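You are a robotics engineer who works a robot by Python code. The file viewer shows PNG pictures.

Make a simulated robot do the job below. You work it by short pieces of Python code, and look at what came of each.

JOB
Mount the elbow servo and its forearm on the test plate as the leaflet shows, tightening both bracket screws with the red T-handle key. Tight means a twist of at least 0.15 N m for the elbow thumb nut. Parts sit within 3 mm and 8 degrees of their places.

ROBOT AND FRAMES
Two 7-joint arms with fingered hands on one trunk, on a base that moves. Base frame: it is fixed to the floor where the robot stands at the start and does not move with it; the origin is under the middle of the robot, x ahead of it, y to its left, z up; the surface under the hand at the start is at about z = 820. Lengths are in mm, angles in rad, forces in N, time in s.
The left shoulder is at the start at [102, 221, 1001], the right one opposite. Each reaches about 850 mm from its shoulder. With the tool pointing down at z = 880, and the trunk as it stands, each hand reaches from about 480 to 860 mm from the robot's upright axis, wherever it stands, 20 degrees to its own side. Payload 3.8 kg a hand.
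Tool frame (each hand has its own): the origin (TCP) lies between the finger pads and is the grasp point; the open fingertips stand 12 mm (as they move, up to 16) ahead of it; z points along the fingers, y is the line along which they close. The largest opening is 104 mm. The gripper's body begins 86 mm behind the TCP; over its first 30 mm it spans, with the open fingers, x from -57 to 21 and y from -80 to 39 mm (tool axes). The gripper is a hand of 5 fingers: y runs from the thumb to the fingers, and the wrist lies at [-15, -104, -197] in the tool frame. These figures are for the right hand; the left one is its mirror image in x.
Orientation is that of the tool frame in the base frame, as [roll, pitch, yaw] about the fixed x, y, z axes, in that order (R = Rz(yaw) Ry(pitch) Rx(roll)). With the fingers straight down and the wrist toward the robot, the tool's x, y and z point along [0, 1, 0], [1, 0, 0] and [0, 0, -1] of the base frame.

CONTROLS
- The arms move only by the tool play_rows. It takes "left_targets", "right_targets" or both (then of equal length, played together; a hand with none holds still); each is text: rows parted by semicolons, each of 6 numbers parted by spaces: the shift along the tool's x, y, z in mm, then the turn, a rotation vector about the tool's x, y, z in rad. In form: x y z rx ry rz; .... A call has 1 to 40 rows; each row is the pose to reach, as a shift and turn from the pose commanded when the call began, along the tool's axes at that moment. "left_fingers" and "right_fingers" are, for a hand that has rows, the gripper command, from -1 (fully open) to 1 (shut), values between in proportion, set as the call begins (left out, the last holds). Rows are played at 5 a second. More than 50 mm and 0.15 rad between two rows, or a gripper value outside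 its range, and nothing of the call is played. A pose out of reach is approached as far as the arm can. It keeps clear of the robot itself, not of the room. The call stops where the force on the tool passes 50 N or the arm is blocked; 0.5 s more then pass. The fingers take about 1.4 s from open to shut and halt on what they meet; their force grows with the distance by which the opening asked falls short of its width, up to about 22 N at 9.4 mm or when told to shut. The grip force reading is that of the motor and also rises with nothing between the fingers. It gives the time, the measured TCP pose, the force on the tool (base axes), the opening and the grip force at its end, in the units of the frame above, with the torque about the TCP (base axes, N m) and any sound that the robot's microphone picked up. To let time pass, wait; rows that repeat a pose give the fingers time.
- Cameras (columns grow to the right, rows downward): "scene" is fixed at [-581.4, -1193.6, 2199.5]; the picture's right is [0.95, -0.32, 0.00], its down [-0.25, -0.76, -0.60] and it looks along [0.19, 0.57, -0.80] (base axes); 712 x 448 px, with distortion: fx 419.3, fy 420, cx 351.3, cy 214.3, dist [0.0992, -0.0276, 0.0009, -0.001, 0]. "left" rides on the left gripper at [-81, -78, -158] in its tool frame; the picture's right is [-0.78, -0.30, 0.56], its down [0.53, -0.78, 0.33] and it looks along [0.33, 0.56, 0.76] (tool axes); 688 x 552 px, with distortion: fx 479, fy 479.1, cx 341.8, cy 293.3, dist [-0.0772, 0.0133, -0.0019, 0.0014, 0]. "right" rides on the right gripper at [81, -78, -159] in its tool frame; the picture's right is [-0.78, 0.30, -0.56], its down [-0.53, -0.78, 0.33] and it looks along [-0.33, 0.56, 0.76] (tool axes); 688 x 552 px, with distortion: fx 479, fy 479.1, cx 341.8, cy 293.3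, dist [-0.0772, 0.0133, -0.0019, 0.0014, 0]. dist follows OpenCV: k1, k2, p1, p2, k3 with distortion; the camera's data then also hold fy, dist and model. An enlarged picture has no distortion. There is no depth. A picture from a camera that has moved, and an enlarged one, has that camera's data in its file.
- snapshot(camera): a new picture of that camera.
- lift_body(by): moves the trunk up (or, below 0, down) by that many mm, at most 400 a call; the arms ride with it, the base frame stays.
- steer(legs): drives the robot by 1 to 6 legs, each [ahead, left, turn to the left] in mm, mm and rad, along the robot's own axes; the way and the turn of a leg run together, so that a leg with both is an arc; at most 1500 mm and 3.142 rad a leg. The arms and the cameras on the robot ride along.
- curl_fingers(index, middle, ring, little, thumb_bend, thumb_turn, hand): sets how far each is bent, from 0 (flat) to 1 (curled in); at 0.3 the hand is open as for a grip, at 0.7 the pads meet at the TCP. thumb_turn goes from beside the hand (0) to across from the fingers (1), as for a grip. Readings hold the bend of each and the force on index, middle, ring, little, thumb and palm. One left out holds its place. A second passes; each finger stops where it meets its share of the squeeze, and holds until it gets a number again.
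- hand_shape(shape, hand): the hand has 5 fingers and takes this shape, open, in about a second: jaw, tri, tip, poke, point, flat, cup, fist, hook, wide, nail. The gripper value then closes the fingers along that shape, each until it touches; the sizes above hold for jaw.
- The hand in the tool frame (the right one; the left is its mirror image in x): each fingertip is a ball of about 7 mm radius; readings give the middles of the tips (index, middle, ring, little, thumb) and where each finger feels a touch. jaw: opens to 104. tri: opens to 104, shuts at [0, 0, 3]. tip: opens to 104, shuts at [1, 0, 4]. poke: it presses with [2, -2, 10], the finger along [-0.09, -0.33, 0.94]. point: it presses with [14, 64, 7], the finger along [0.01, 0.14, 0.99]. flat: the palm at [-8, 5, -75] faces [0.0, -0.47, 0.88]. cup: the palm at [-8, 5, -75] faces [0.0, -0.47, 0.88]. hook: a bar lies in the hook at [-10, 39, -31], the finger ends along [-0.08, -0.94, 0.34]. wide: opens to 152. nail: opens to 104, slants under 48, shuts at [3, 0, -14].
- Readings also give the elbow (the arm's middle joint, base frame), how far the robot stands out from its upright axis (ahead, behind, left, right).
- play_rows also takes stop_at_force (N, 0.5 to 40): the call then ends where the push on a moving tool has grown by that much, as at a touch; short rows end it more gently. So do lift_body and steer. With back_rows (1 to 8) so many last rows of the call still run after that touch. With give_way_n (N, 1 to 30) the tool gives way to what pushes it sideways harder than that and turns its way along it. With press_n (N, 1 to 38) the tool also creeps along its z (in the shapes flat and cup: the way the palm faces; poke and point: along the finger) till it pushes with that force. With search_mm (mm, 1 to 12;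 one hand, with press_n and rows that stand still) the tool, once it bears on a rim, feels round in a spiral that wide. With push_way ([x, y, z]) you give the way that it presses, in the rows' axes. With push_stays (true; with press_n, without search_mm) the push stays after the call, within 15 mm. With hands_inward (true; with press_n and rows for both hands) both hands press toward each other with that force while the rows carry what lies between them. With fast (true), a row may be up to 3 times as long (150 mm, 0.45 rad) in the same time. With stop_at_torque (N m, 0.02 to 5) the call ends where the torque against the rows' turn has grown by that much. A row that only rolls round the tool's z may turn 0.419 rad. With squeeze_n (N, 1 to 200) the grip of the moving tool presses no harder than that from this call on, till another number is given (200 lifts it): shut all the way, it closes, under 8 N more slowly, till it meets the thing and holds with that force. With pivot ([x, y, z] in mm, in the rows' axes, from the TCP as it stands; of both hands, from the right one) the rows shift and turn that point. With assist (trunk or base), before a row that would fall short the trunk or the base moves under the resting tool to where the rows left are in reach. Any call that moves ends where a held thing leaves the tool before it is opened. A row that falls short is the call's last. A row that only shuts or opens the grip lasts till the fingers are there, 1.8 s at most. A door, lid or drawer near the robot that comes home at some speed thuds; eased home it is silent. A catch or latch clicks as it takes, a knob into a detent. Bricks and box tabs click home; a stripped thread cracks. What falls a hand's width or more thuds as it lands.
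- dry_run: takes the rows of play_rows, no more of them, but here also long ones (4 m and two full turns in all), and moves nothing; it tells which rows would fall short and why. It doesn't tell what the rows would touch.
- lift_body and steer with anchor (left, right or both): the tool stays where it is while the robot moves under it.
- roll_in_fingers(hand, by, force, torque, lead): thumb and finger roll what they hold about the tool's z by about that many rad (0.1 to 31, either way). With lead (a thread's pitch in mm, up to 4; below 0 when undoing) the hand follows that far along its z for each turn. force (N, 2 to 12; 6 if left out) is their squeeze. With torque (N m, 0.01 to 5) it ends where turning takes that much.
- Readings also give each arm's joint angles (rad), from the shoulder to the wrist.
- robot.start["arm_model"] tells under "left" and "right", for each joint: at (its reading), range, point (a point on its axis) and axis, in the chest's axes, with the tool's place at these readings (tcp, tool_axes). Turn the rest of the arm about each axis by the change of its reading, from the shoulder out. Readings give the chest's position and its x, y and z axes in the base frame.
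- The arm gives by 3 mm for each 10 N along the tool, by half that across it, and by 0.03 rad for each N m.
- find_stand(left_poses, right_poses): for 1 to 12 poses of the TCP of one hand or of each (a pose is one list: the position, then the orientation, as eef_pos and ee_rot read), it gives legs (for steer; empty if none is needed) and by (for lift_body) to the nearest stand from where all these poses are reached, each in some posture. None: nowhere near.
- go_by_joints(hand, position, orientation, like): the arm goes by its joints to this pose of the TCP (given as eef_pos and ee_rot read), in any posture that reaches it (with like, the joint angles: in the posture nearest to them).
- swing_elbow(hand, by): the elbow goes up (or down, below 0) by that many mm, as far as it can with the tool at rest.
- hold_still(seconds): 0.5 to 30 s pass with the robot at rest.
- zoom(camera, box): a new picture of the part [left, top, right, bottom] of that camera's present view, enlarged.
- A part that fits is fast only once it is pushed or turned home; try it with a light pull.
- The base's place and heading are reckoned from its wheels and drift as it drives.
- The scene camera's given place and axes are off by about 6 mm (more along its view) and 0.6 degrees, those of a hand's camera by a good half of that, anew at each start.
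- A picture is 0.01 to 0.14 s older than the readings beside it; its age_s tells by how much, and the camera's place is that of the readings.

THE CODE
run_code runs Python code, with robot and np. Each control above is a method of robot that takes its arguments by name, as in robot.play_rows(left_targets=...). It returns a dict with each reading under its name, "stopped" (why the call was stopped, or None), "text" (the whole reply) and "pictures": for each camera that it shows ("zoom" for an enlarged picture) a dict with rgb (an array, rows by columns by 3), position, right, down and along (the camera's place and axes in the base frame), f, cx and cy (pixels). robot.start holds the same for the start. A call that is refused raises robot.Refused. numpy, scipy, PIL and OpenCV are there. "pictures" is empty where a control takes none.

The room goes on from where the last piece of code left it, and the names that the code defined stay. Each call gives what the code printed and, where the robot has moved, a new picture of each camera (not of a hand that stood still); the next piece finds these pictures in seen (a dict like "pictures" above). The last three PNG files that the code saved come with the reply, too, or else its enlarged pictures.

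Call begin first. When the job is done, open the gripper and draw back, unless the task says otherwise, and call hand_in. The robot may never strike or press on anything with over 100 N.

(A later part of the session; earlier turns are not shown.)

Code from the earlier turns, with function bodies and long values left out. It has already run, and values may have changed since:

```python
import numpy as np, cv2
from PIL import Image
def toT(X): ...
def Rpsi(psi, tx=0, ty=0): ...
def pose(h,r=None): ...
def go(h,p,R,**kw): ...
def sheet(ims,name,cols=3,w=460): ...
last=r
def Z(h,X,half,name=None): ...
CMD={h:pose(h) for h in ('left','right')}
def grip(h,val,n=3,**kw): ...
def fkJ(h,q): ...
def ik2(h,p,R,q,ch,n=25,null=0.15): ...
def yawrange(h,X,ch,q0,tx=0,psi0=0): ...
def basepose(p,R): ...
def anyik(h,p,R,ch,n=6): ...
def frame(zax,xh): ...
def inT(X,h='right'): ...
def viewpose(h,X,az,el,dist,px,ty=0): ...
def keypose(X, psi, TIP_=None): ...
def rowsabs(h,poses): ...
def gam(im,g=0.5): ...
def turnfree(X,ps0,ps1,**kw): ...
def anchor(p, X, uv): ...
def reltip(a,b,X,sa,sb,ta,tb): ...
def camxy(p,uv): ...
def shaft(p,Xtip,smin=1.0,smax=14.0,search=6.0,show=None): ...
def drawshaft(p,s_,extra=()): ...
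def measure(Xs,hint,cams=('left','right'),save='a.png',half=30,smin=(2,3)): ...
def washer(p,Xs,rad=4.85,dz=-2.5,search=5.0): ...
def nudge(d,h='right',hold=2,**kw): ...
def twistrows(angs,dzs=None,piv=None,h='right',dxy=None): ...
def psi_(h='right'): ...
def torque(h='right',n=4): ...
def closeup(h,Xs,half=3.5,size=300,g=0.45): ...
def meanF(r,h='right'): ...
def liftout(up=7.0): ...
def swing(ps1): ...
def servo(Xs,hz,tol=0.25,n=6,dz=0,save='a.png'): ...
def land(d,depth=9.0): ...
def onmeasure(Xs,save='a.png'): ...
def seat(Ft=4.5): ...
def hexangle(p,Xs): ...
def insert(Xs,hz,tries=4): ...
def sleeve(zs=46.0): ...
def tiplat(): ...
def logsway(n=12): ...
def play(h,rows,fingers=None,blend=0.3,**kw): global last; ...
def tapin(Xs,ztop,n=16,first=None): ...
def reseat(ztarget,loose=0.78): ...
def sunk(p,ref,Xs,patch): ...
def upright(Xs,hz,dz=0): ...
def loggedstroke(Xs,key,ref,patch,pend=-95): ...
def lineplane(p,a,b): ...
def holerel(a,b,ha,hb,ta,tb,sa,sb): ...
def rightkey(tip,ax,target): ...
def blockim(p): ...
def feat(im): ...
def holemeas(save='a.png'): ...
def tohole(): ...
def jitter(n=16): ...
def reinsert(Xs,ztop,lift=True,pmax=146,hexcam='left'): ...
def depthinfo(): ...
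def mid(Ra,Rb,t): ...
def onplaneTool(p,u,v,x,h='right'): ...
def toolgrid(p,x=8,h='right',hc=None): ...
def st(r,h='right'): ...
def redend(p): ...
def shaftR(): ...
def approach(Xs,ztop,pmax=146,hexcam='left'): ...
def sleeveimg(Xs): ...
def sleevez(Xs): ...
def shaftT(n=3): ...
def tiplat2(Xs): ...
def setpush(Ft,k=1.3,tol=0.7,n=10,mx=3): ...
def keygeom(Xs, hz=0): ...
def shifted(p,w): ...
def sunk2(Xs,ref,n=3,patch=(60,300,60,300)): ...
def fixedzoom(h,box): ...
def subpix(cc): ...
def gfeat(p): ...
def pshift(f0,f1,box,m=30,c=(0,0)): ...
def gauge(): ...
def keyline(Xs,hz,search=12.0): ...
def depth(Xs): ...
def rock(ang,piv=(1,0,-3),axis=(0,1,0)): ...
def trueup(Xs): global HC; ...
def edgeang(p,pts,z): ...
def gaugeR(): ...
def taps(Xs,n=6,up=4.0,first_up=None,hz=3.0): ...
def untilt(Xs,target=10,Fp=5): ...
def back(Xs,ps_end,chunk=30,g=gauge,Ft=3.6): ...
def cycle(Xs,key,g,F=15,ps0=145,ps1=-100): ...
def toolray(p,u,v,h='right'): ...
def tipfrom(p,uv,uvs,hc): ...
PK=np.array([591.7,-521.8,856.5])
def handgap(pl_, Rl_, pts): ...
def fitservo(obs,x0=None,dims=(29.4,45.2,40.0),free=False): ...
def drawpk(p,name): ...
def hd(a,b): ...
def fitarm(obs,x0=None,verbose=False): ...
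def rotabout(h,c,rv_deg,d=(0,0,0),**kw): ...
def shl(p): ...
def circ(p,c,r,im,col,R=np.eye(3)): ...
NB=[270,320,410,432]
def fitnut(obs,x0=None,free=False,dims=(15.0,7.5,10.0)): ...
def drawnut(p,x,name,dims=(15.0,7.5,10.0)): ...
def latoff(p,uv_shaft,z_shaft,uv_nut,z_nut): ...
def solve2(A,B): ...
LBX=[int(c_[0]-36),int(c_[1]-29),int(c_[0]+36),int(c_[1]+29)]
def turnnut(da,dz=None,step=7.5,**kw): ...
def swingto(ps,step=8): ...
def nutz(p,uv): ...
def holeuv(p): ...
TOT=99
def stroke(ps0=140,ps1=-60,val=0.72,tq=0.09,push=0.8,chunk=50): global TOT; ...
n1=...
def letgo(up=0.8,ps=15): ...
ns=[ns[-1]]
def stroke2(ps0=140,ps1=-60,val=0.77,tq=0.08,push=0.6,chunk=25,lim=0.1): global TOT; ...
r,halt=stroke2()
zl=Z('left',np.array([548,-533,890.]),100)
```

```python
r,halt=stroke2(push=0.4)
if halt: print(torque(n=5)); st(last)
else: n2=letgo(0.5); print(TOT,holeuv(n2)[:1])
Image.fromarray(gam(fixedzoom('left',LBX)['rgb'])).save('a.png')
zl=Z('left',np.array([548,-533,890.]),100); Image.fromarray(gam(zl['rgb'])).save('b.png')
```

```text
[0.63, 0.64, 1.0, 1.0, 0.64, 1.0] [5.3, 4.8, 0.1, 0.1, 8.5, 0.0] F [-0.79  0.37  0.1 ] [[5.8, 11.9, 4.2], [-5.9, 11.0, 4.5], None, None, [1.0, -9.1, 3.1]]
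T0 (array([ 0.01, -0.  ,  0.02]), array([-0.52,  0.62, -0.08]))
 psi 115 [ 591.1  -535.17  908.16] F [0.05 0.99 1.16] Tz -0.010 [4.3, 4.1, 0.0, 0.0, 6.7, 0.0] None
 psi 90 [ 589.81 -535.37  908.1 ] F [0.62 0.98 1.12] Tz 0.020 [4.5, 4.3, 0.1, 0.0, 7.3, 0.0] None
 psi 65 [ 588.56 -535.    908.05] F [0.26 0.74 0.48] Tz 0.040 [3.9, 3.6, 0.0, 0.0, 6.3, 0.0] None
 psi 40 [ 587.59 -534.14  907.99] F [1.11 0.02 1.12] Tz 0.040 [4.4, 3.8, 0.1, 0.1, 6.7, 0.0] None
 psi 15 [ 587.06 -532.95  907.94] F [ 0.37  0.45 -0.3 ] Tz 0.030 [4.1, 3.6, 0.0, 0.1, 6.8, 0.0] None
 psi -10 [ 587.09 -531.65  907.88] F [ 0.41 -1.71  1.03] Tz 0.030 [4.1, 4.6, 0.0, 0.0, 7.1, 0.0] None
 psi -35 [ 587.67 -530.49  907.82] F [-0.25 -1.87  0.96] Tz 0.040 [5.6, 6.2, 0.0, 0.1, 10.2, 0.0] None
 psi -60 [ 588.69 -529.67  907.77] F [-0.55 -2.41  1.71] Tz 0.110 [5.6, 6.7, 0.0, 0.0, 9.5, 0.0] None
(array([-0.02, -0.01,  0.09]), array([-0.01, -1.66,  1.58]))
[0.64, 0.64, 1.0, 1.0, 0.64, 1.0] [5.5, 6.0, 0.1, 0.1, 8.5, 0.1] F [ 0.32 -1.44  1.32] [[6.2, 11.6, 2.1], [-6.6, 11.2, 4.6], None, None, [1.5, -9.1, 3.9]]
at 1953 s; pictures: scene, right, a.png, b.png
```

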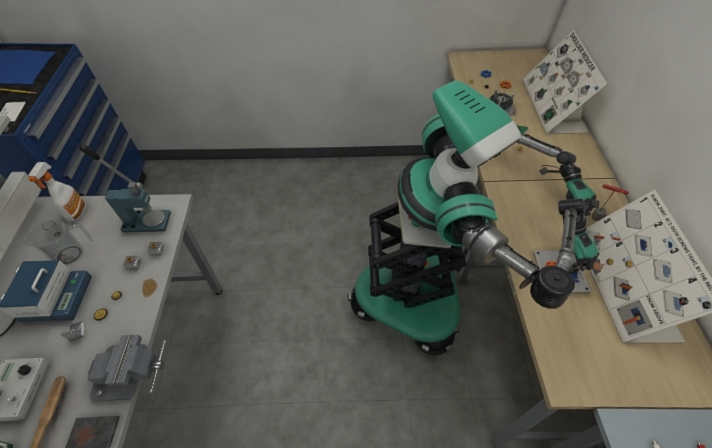

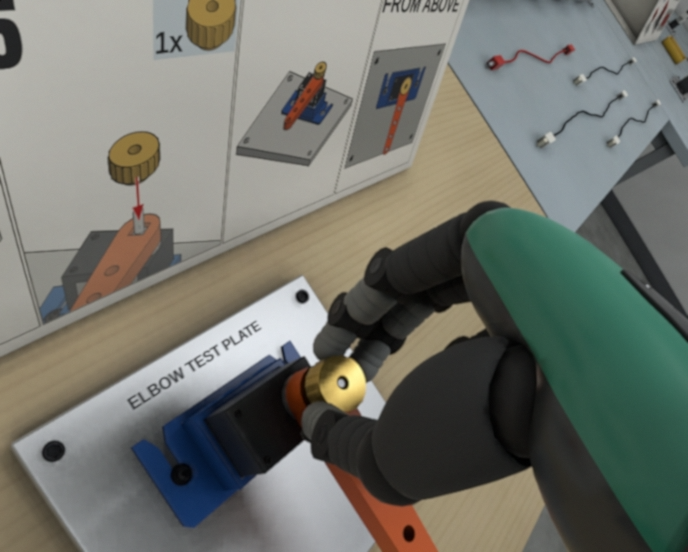

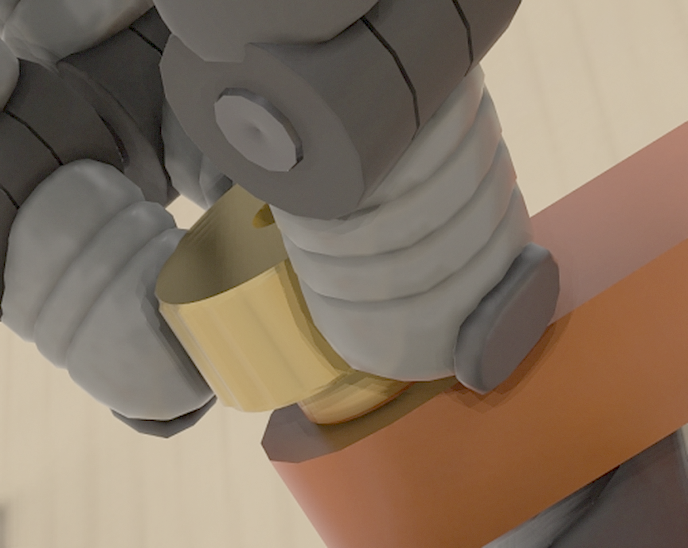

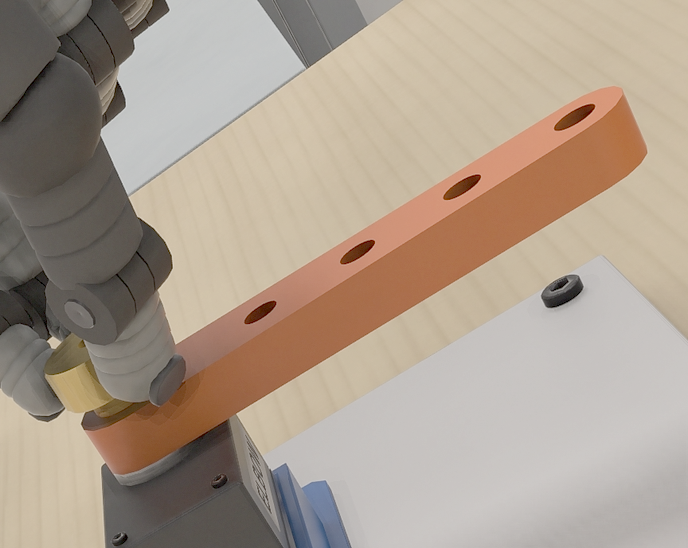

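```python
n3=letgo(0.7); print(TOT,holeuv(n3)[:1]); Image.fromarray(gam(n3['rgb'])).save('a.png')
r=swingto(100); T0,F0=torque(n=8); print('free',T0,F0)
for v in (0.56,0.72,0.84): r=grip('right',v,n=3,blend=0)
st(r); print('gripped',torque(n=5))
ims=[gam(fixedzoom('right',NB)['rgb'])]
for i in range(12):
    a0=psi_(); r=turnnut(-4,step=2); TOT+=4; T,F=torque(n=4); tz=T[2]-T0[2]
    print(' psi %.0f (meas %.1f)'%(psi_(),np.degrees(np.arctan2(*pose('right')[1][[1,0],1]))),'F',F,'Tz %.3f'%tz,last['right_finger forces'],r['stopped'])
    if i%3==2: ims.append(gam(fixedzoom('right',NB)['rgb']))
    if tz>0.2 or r['stopped']: break
ims.append(gam(fixedzoom('right',NB)['rgb']))
sheet(ims,'b.png',3,460)
```

```text
1499.0 [((np.float64(288.7), np.float64(201.4)), np.int32(1376))]
free [ 0.    0.01 -0.01] [ 0.1  -0.07 -0.02]
[0.63, 0.64, 1.0, 1.0, 0.64, 1.0] [10.4, 9.6, 0.0, 0.0, 16.5, 0.0] F [-0.61  1.49 -0.17] [[7.5, 12.0, 3.9], [-6.7, 11.6, 2.4], None, None, [0.0, -8.7, 2.1]]
gripped (array([ 0.03, -0.  , -0.03]), array([-0.99,  1.47, -0.  ]))
 psi 96 (meas 96.1) F [-1.71  1.94 -0.05] Tz 0.035 [10.2, 7.6, 0.0, 0.0, 14.5, 0.0] None
 psi 92 (meas 92.1) F [-1.16  1.35  0.38] Tz 0.055 [9.5, 7.7, 0.0, 0.0, 13.1, 0.0] None
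 psi 88 (meas 88.3) F [-0.81  0.36 -0.03] Tz 0.117 [9.9, 6.1, 0.0, 0.1, 13.1, 0.0] None
 psi 84 (meas 84.4) F [-0.87  0.42  0.43] Tz 0.142 [9.5, 6.5, 0.0, 0.1, 13.2, 0.0] None
 psi 80 (meas 80.2) F [-0.93  0.1   0.13] Tz 0.120 [10.3, 8.0, 0.0, 0.0, 15.4, 0.0] None
 psi 76 (meas 76.4) F [-1.05  0.58  0.54] Tz 0.122 [9.7, 6.3, 0.0, 0.0, 13.9, 0.1] None
 psi 72 (meas 72.2) F [-0.97  0.58  0.01] Tz 0.132 [9.4, 6.0, 0.0, 0.0, 13.3, 0.0] None
 psi 68 (meas 68.1) F [-0.94  0.62  0.8 ] Tz 0.120 [10.6, 7.7, 0.0, 0.0, 14.5, 0.0] None
 psi 64 (meas 64.4) F [-1.51  1.47  0.73] Tz 0.165 [10.7, 7.4, 0.0, 0.0, 14.5, 0.0] None
 psi 60 (meas 60.3) F [-1.18  0.61  0.45] Tz 0.142 [10.5, 7.5, 0.0, 0.0, 14.8, 0.0] None
 psi 56 (meas 56.4) F [-1.07  0.27  0.31] Tz 0.167 [10.8, 8.0, 0.0, 0.0, 15.3, 0.0] None
 psi 52 (meas 52.0) F [-0.67  0.35  0.86] Tz 0.175 [9.3, 8.0, 0.0, 0.0, 14.0, 0.0] None
at 2008 s; pictures: scene, right, a.png, b.png
```

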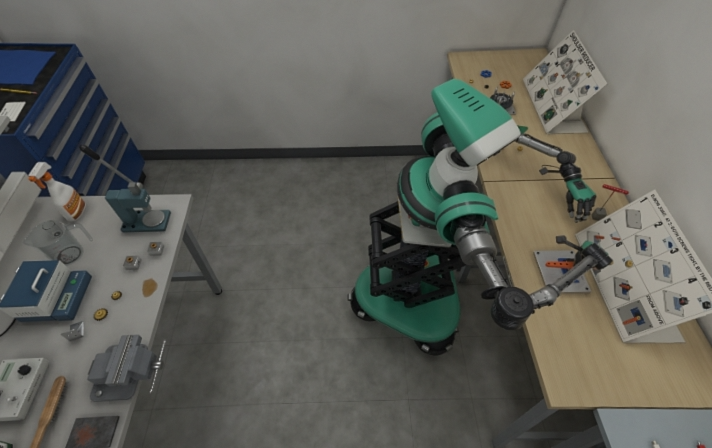

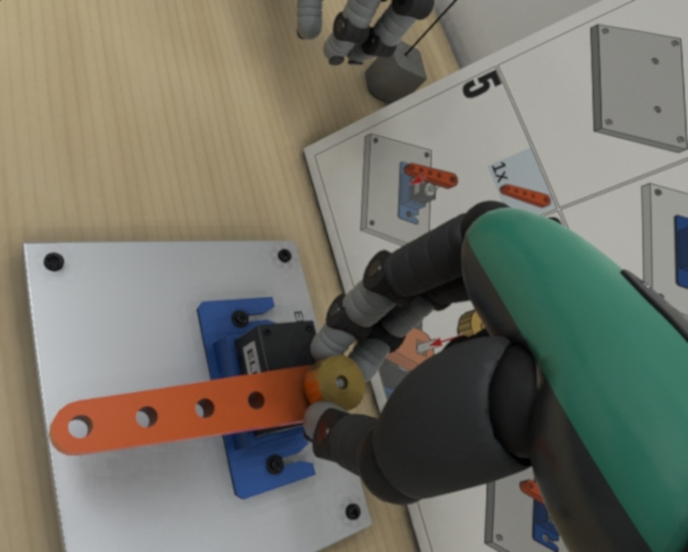

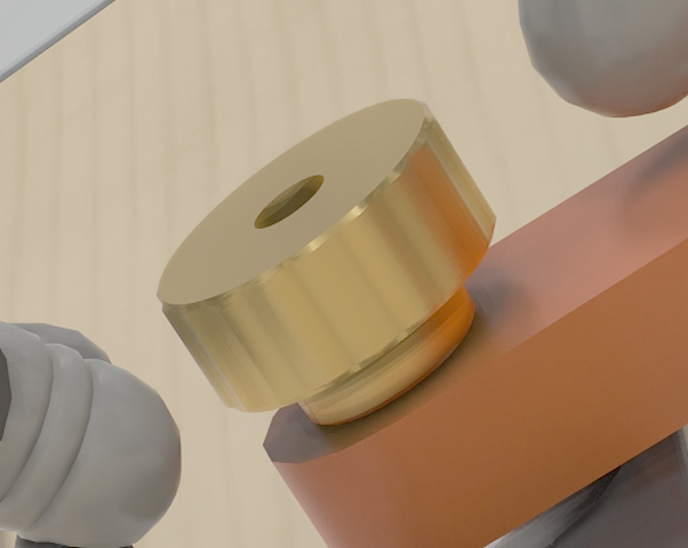

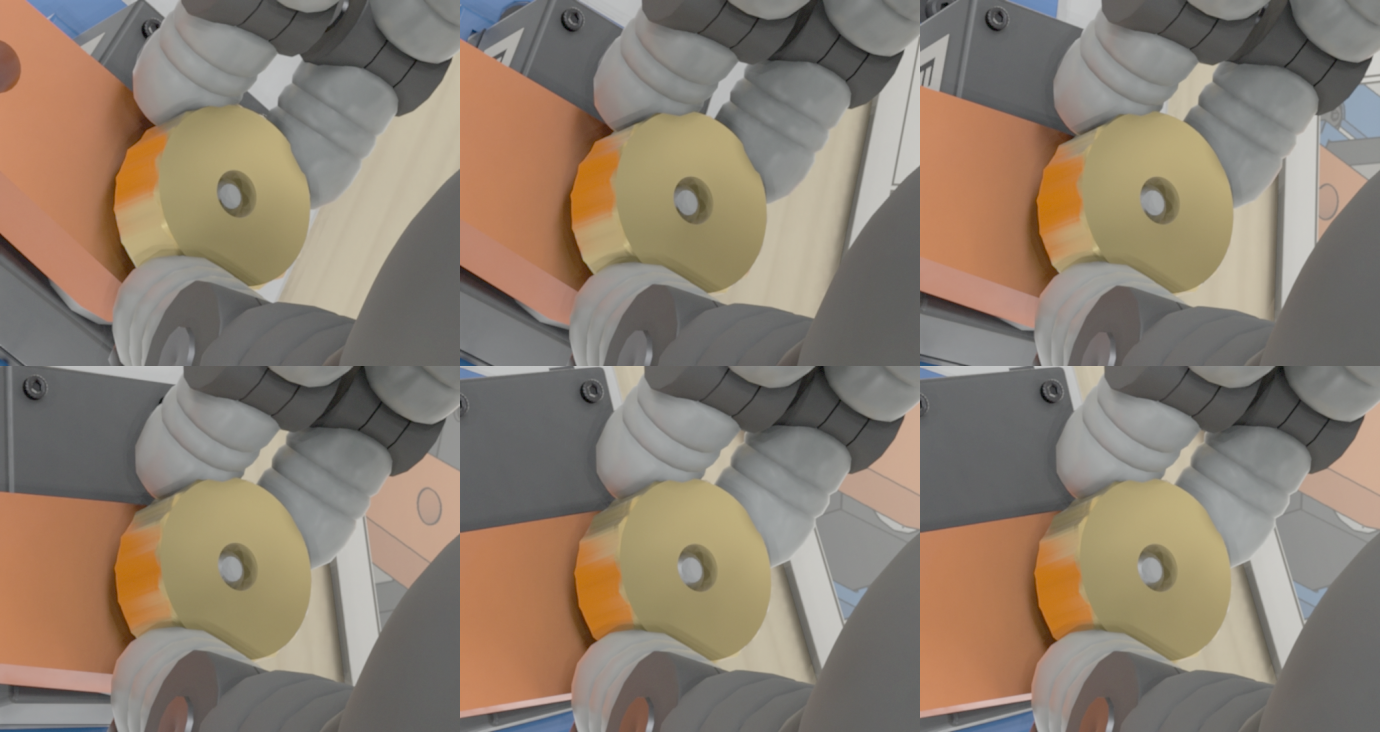

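```python
zl0=Z('left',np.array([548,-533,890.]),100)
ims=[gam(fixedzoom('right',NB)['rgb'])]; hist=[]
for i in range(10):
    r=turnnut(-4,step=2); TOT+=4; T,F=torque(n=5); tz=T[2]-T0[2]; hist.append(tz)
    print(' psi %.0f (meas %.1f)'%(psi_(),np.degrees(np.arctan2(*pose('right')[1][[1,0],1]))),'F',F,'Tz %.3f'%tz,last['right_finger forces'],r['stopped'])
    if i%3==2: ims.append(gam(fixedzoom('right',NB)['rgb']))
    if (len(hist)>1 and np.mean(hist[-2:])>0.215) or tz>0.25 or r['stopped']: break
ims.append(gam(fixedzoom('right',NB)['rgb']))
sheet(ims,'b.png',3,460)
zl=Z('left',np.array([548,-533,890.]),100); sheet([gam(zl0['rgb']),gam(zl['rgb'])],'a.png',2,688)
```

```text
psi 48 (meas 48.4) F [-0.81 -0.34  0.68] Tz 0.177 [8.2, 6.1, 0.1, 0.1, 13.3, 0.0] None
 psi 44 (meas 44.2) F [-0.88 -0.31  0.47] Tz 0.181 [11.1, 7.9, 0.0, 0.1, 14.9, 0.0] None
 psi 40 (meas 40.4) F [-1.26  0.36  0.01] Tz 0.173 [11.5, 7.5, 0.1, 0.0, 14.8, 0.0] None
 psi 36 (meas 36.2) F [-1.3   0.25  0.26] Tz 0.155 [8.7, 8.9, 0.0, 0.0, 12.1, 0.1] None
 psi 32 (meas 32.2) F [-0.63  0.95  0.36] Tz 0.025 [4.8, 9.7, 0.0, 0.0, 12.4, 0.1] None
 psi 28 (meas 28.0) F [-0.44  1.72  0.74] Tz 0.045 [6.0, 12.3, 0.0, 0.0, 15.3, 0.0] None
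 psi 24 (meas 24.0) F [-0.88  0.9   0.26] Tz 0.099 [6.2, 11.5, 0.0, 0.0, 14.9, 0.1] None
 psi 20 (meas 20.2) F [-1.06  1.09  0.57] Tz 0.113 [7.1, 13.3, 0.1, 0.0, 15.3, 0.0] None
 psi 16 (meas 16.1) F [0.08 3.65 0.63] Tz 0.033 [2.3, 13.5, 0.1, 0.1, 17.1, 0.0] None
 psi 12 (meas 11.9) F [-0.26  4.7  -0.08] Tz 0.031 [1.7, 14.0, 0.1, 0.0, 16.9, 0.0] None
at 2043 s; pictures: scene, right, b.png, a.png
```

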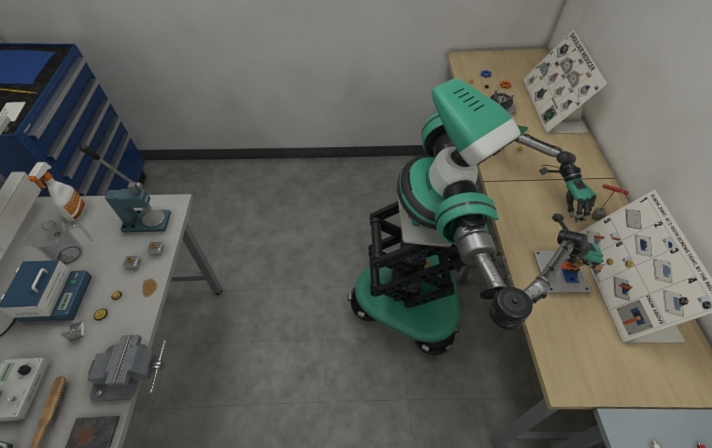

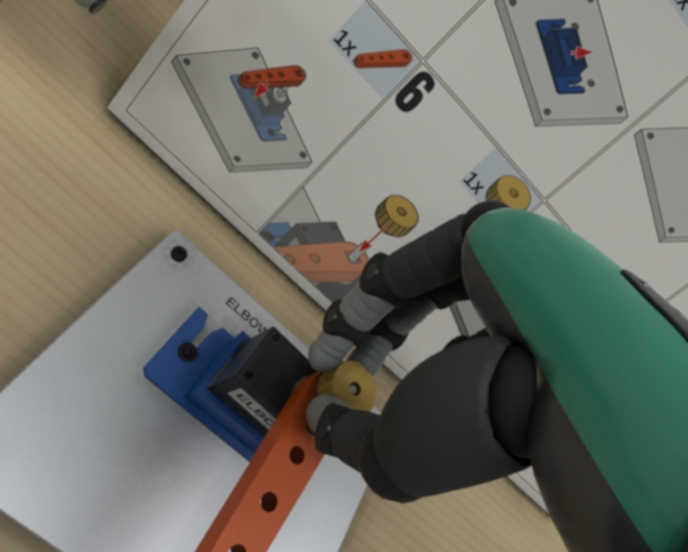

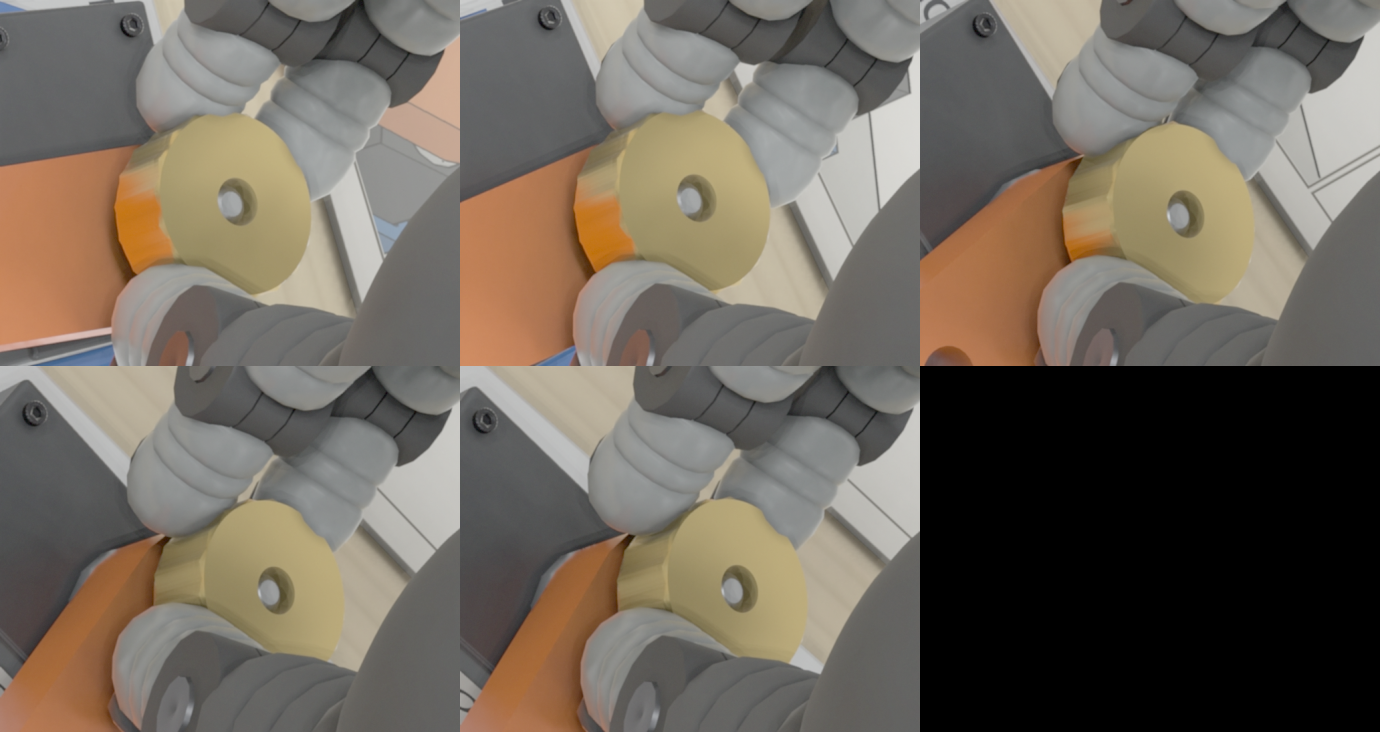

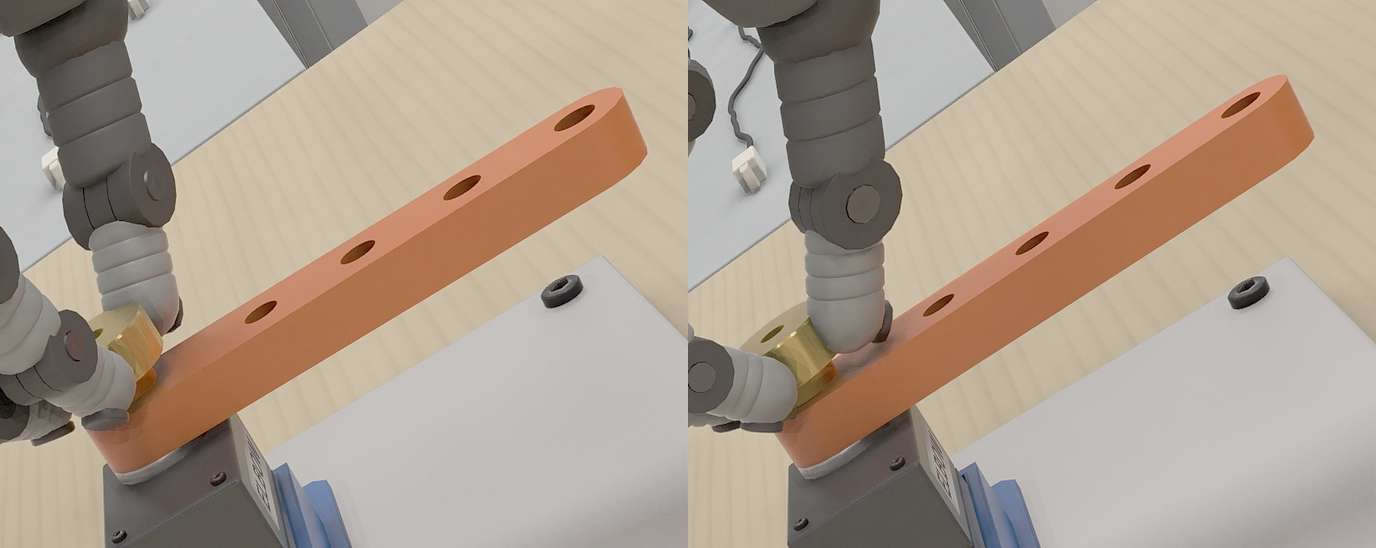

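```python
r=grip('right',0.72,n=3,blend=0); st(r)
r=grip('right',0.62,n=3,blend=0); st(r)
r=grip('right',0.33,n=4,blend=0); st(r)
r=nudge([0,0,0.5],hold=2)
zl=Z('left',np.array([548,-533,890.]),100); zs=Z('left',PK+[0,0,14],75)
sheet([gam(zl['rgb']),zs['rgb']],'a.png',2,688)
n4=fixedzoom('left',LBX); print(holeuv(n4)[:1]); sheet([gam(n3['rgb']),gam(n4['rgb'])],'b.png',2,688)
```

```text
[0.69, 0.61, 1.0, 1.0, 0.65, 1.0] [2.1, 2.0, 0.0, 0.0, 2.1, 0.1] F [-0.31  2.92  1.  ] [[3.8, 8.2, 3.5], [-7.2, 13.1, 4.3], None, None, [-1.3, -8.6, 2.5]]
[0.66, 0.61, 1.0, 1.0, 0.63, 1.0] [0.4, 0.3, 0.0, 0.1, 1.1, 0.1] F [-0.43  1.56  0.48] [[4.5, 9.1, 2.4], [-6.6, 13.0, 3.1], None, None, [-2.7, -9.1, 2.9]]
[0.57, 0.57, 0.95, 0.97, 0.57, 1.0] [0.0, 0.0, 0.0, 0.0, 0.1, 0.0] F [-0.03  0.19  0.13] None
[((np.float64(289.3), np.float64(199.8)), np.int32(1332))]
at 2048 s; pictures: scene, right, a.png, b.png
```

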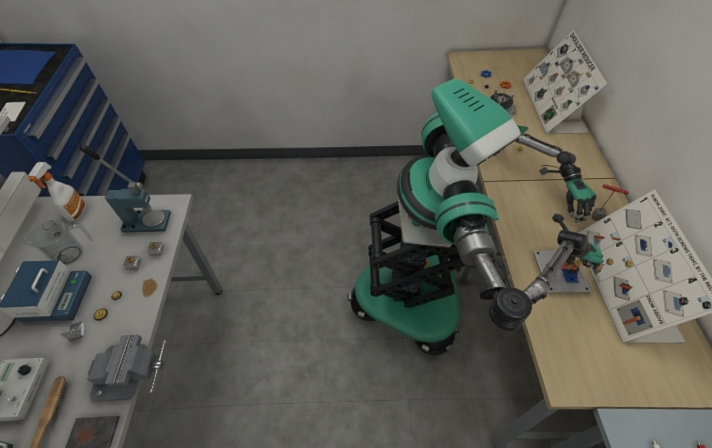

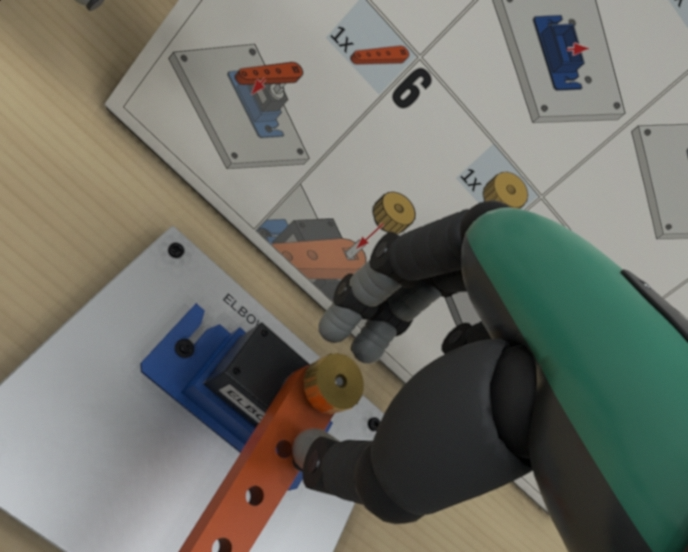

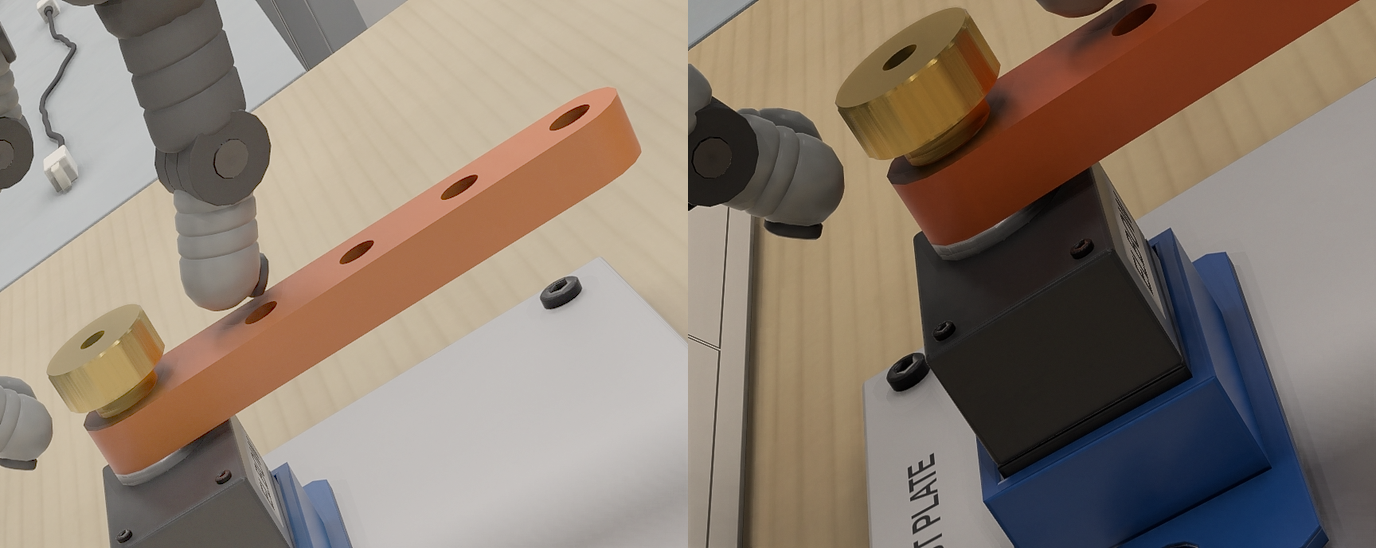

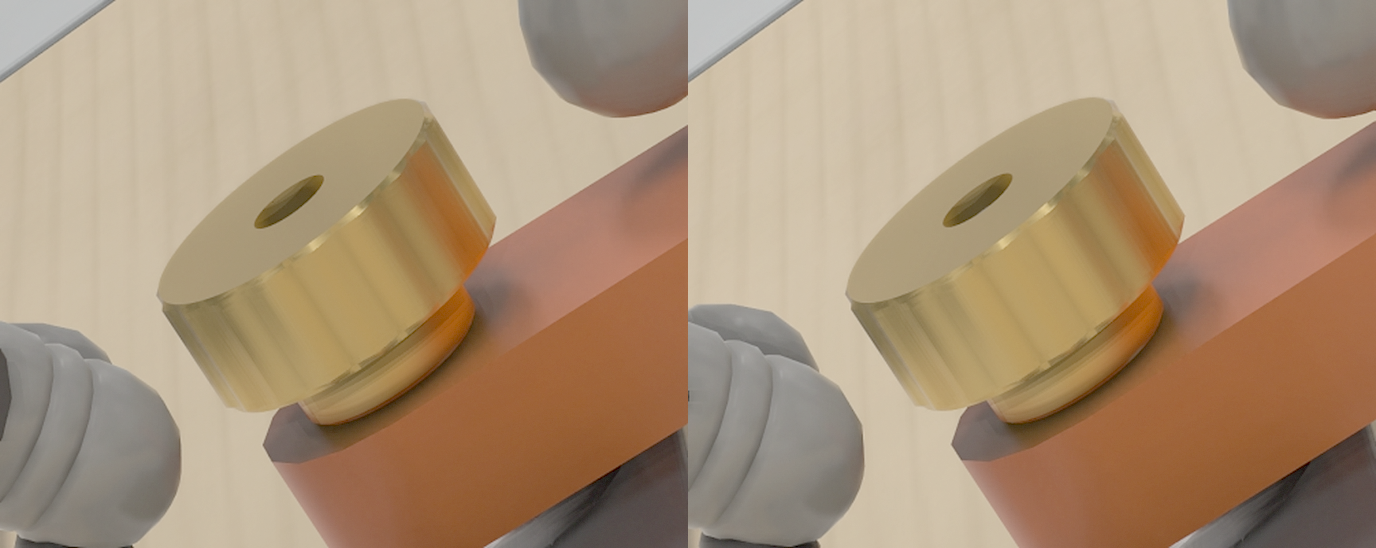

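```python
def tighten(ps0=100,val=0.92,steps=(8,8,5,5,5,5),target=0.225):
    r=swingto(ps0); T0,F0=torque(n=6)
    for v in (0.56,0.72,val): r=grip('right',v,n=3,blend=0)
    st(r); F=meanF(r)
    r=nudge([np.clip(F[0]*0.4,-.7,.7),np.clip(F[1]*0.4,-.7,.7),-0.7],hold=2); st(r)
    ims=[gam(fixedzoom('right',NB)['rgb'])]; best=0
    for a in steps:
        r=turnnut(-a,step=2.7,stop_at_force=3.0); t1=toT(r['right_wrist_torque'])[2]; T,F=torque(n=3); tz=(3*T[2]+t1)/4
        print(' psi %.0f'%psi_(),'F',F,'Tz raw %.3f (zero %.3f)'%(tz,T0[2]),last['right_finger forces'],r['stopped'])
        ims.append(gam(fixedzoom('right',NB)['rgb']))
        if tz>=target or r['stopped'] or np.linalg.norm(F[:2])>2.6 or tz<best-0.05: break
        best=max(best,tz)
    return ims,tz
r=nudge([0,0,-0.3],hold=1)
ims,tz=tighten()
if tz>0.2: print(torque(n=6))
r=grip('right',0.66,n=3,blend=0); r=grip('right',0.33,n=4,blend=0); st(r)
sheet(ims,'b.png',4,344)
zs=Z('left',PK+[0,0,14],75,'a.png')
```

```text
[0.63, 0.64, 1.0, 1.0, 0.63, 1.0] [8.5, 7.0, 0.0, 0.0, 11.6, 0.0] F [-0.85  1.35 -0.37] [[6.2, 13.7, 3.9], [-6.0, 11.8, 3.4], None, None, [0.9, -9.6, 2.2]]
[0.63, 0.64, 1.0, 1.0, 0.63, 1.0] [7.9, 7.1, 0.0, 0.1, 12.2, 0.0] F [0.92 0.86 0.3 ] [[5.5, 11.2, 4.5], [-6.0, 12.2, 2.4], None, None, [0.9, -9.1, 1.9]]
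 psi 92 F [-1.78 -0.25  0.71] Tz raw 0.035 (zero 0.008) [12.1, 9.3, 0.0, 0.0, 17.8, 0.0] None
 psi 84 F [-2.42 -0.2   0.33] Tz raw 0.072 (zero 0.008) [12.3, 7.9, 0.0, 0.0, 18.1, 0.0] None
 psi 79 F [-1.7  -0.1   0.61] Tz raw 0.142 (zero 0.008) [12.3, 8.6, 0.0, 0.0, 18.5, 0.0] None
 psi 74 F [-1.72  0.34  0.46] Tz raw 0.192 (zero 0.008) [12.5, 9.1, 0.0, 0.1, 18.9, 0.0] None
 psi 69 F [-1.49  0.3   0.3 ] Tz raw 0.197 (zero 0.008) [11.9, 9.4, 0.0, 0.0, 18.5, 0.0] None
 psi 64 F [-1.35 -0.    0.03] Tz raw 0.205 (zero 0.008) [12.0, 9.9, 0.1, 0.0, 18.9, 0.1] None
(array([0.01, 0.02, 0.18]), array([-1.11,  0.17, -0.07]))
[0.57, 0.57, 0.95, 0.96, 0.56, 1.0] [0.1, 0.1, 0.0, 0.0, 0.0, 0.0] F [-0.15  0.15  0.11] None
at 2081 s; pictures: scene, right, b.png, a.png
```

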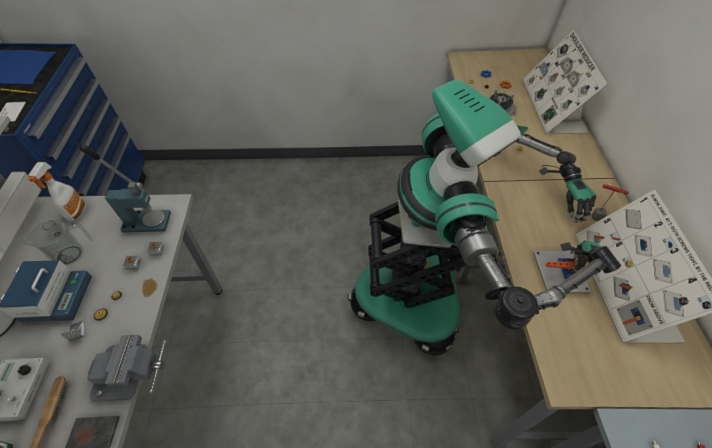

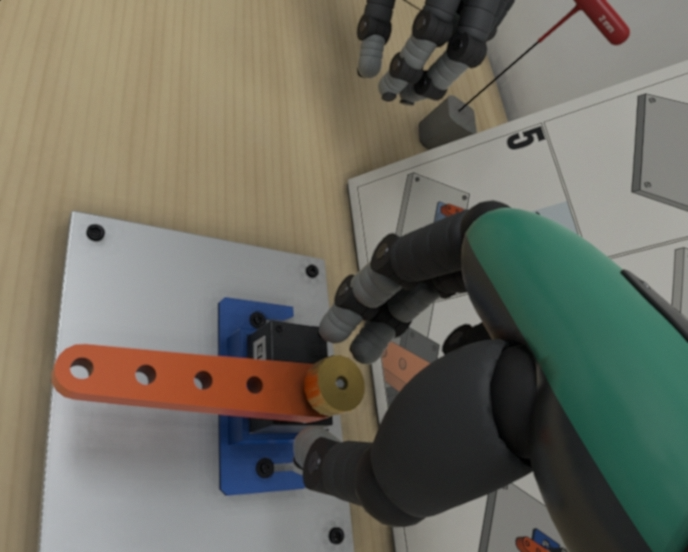

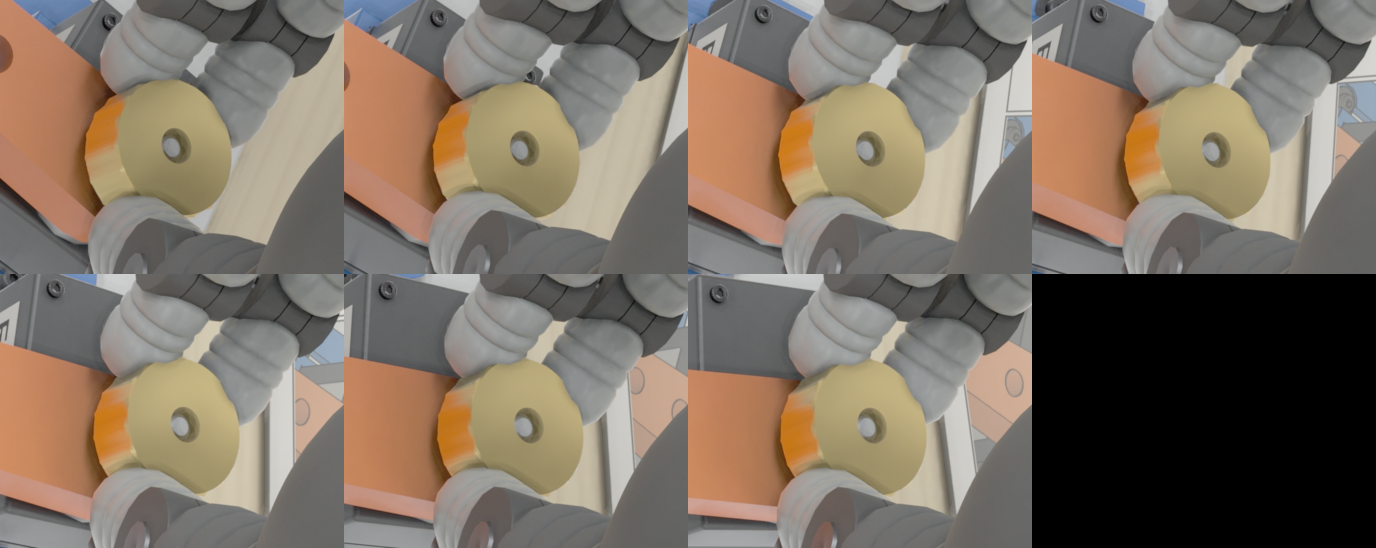

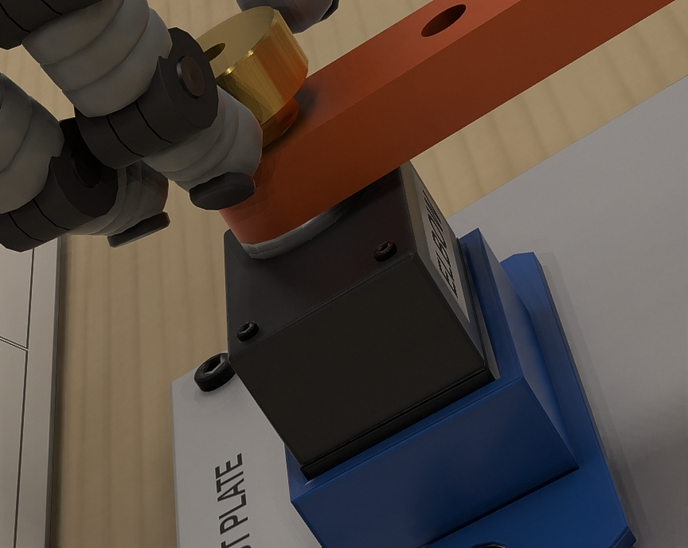

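```python
r=nudge([0,0,0.7],hold=1)
ims,tz=tighten(steps=(10,8,6,5,5,5),target=0.225)
if tz>0.15: print(torque(n=6))
r=grip('right',0.66,n=3,blend=0); r=grip('right',0.33,n=4,blend=0); st(r)
print('zero',torque(n=6))
sheet(ims,'b.png',4,344)
zs=Z('left',PK+[0,0,14],75,'a.png')
```

```text
[0.63, 0.65, 1.0, 1.0, 0.64, 1.0] [9.8, 8.5, 0.1, 0.0, 17.7, 0.1] F [-0.85  0.42  0.18] [[6.8, 11.8, 4.0], [-6.8, 11.5, 3.5], None, None, [0.4, -9.6, 1.9]]
[0.63, 0.65, 1.0, 1.0, 0.64, 1.0] [10.0, 9.1, 0.0, 0.0, 17.8, 0.0] F [-0.3   0.64  0.14] [[7.8, 11.3, 4.0], [-6.9, 11.4, 3.0], None, None, [-0.5, -9.4, 2.3]]
 psi 90 F [-0.07 -1.29  0.47] Tz raw 0.057 (zero 0.008) [13.4, 7.5, 0.0, 0.0, 19.8, 0.0] None
 psi 82 F [ 1.68 -0.12  0.64] Tz raw 0.145 (zero 0.008) [13.3, 6.4, 0.1, 0.0, 20.1, 0.0] None
 psi 76 F [ 2.53 -0.27  1.73] Tz raw 0.192 (zero 0.008) [17.6, 5.2, 0.0, 0.0, 21.9, 0.0] None
 psi 71 F [ 2.12 -2.21  2.  ] Tz raw 0.212 (zero 0.008) [18.1, 4.2, 0.1, 0.1, 22.1, 0.0] None
(array([ 0.01, -0.  ,  0.18]), array([ 2.31, -2.12,  1.57]))
[0.56, 0.57, 0.95, 0.96, 0.57, 1.0] [0.1, 0.1, 0.0, 0.0, 0.0, 0.0] F [0.4  0.08 0.17] None
zero (array([-0.  , -0.01, -0.  ]), array([ 0.11,  0.03, -0.01]))
at 2111 s; pictures: scene, right, b.png, a.png
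```

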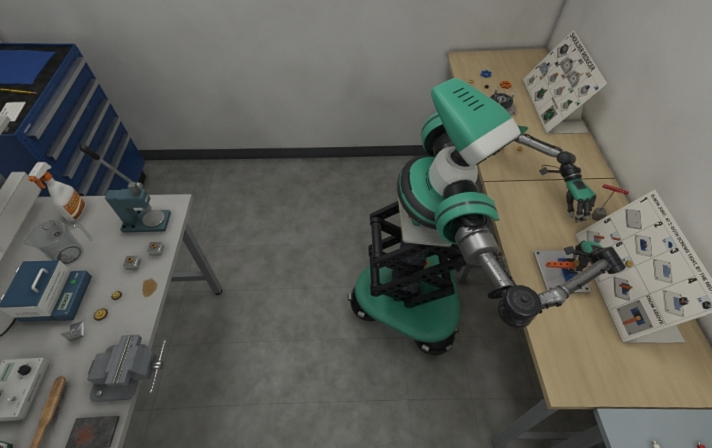

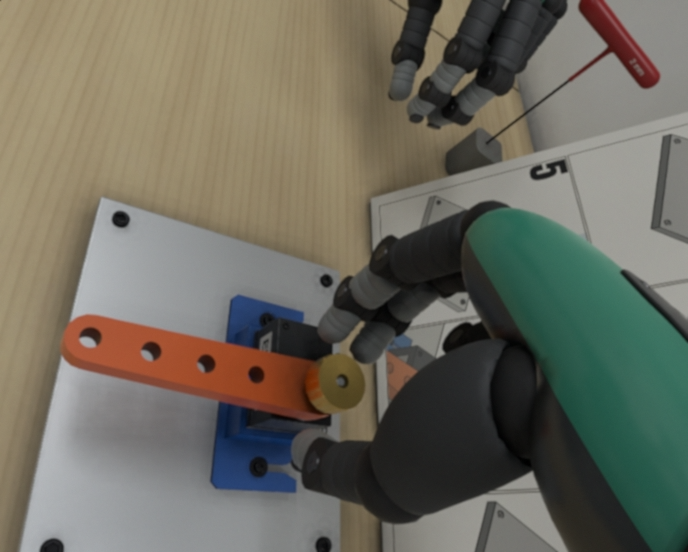

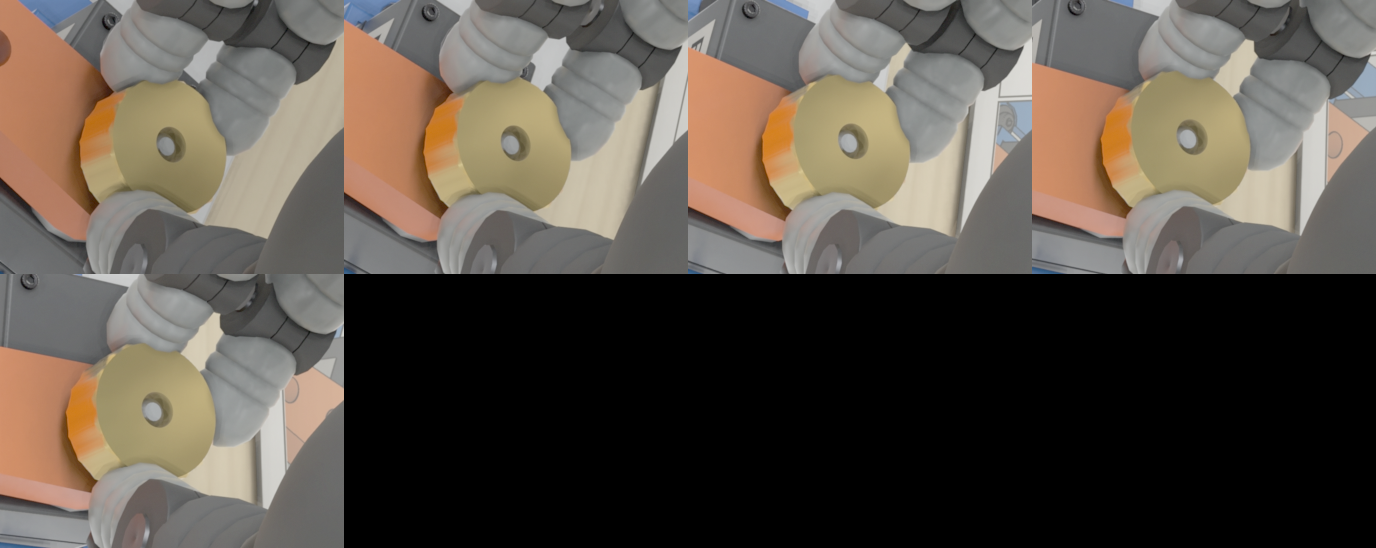

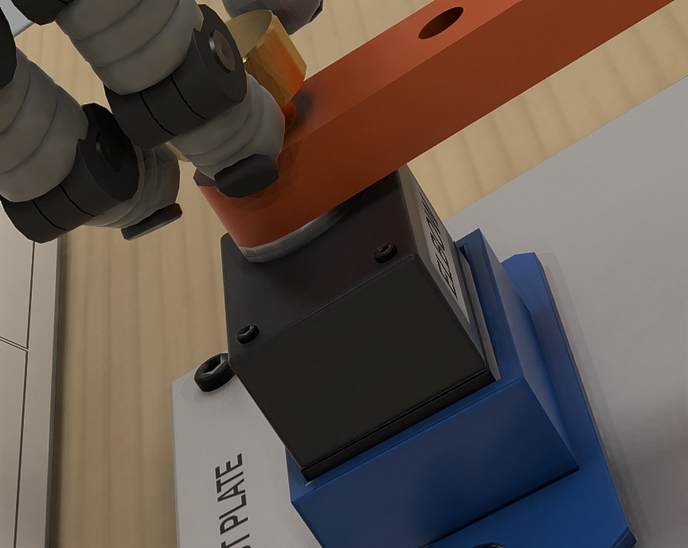

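```python
r=nudge([0,0,45],step=8,hold=1,stop_at_force=3); print(r['stopped'])
r=go('right',np.array([575,-560,960.]),Rpsi(50),hold=2)
zr=Z('right',np.array([555,-528,880.]),170); Image.fromarray(zr['rgb']).save('a.png')
zl=Z('left',np.array([555,-528,875.]),125); Image.fromarray(zl['rgb']).save('b.png')
```

```text
None
at 2115 s; pictures: scene, right, a.png, b.png
```

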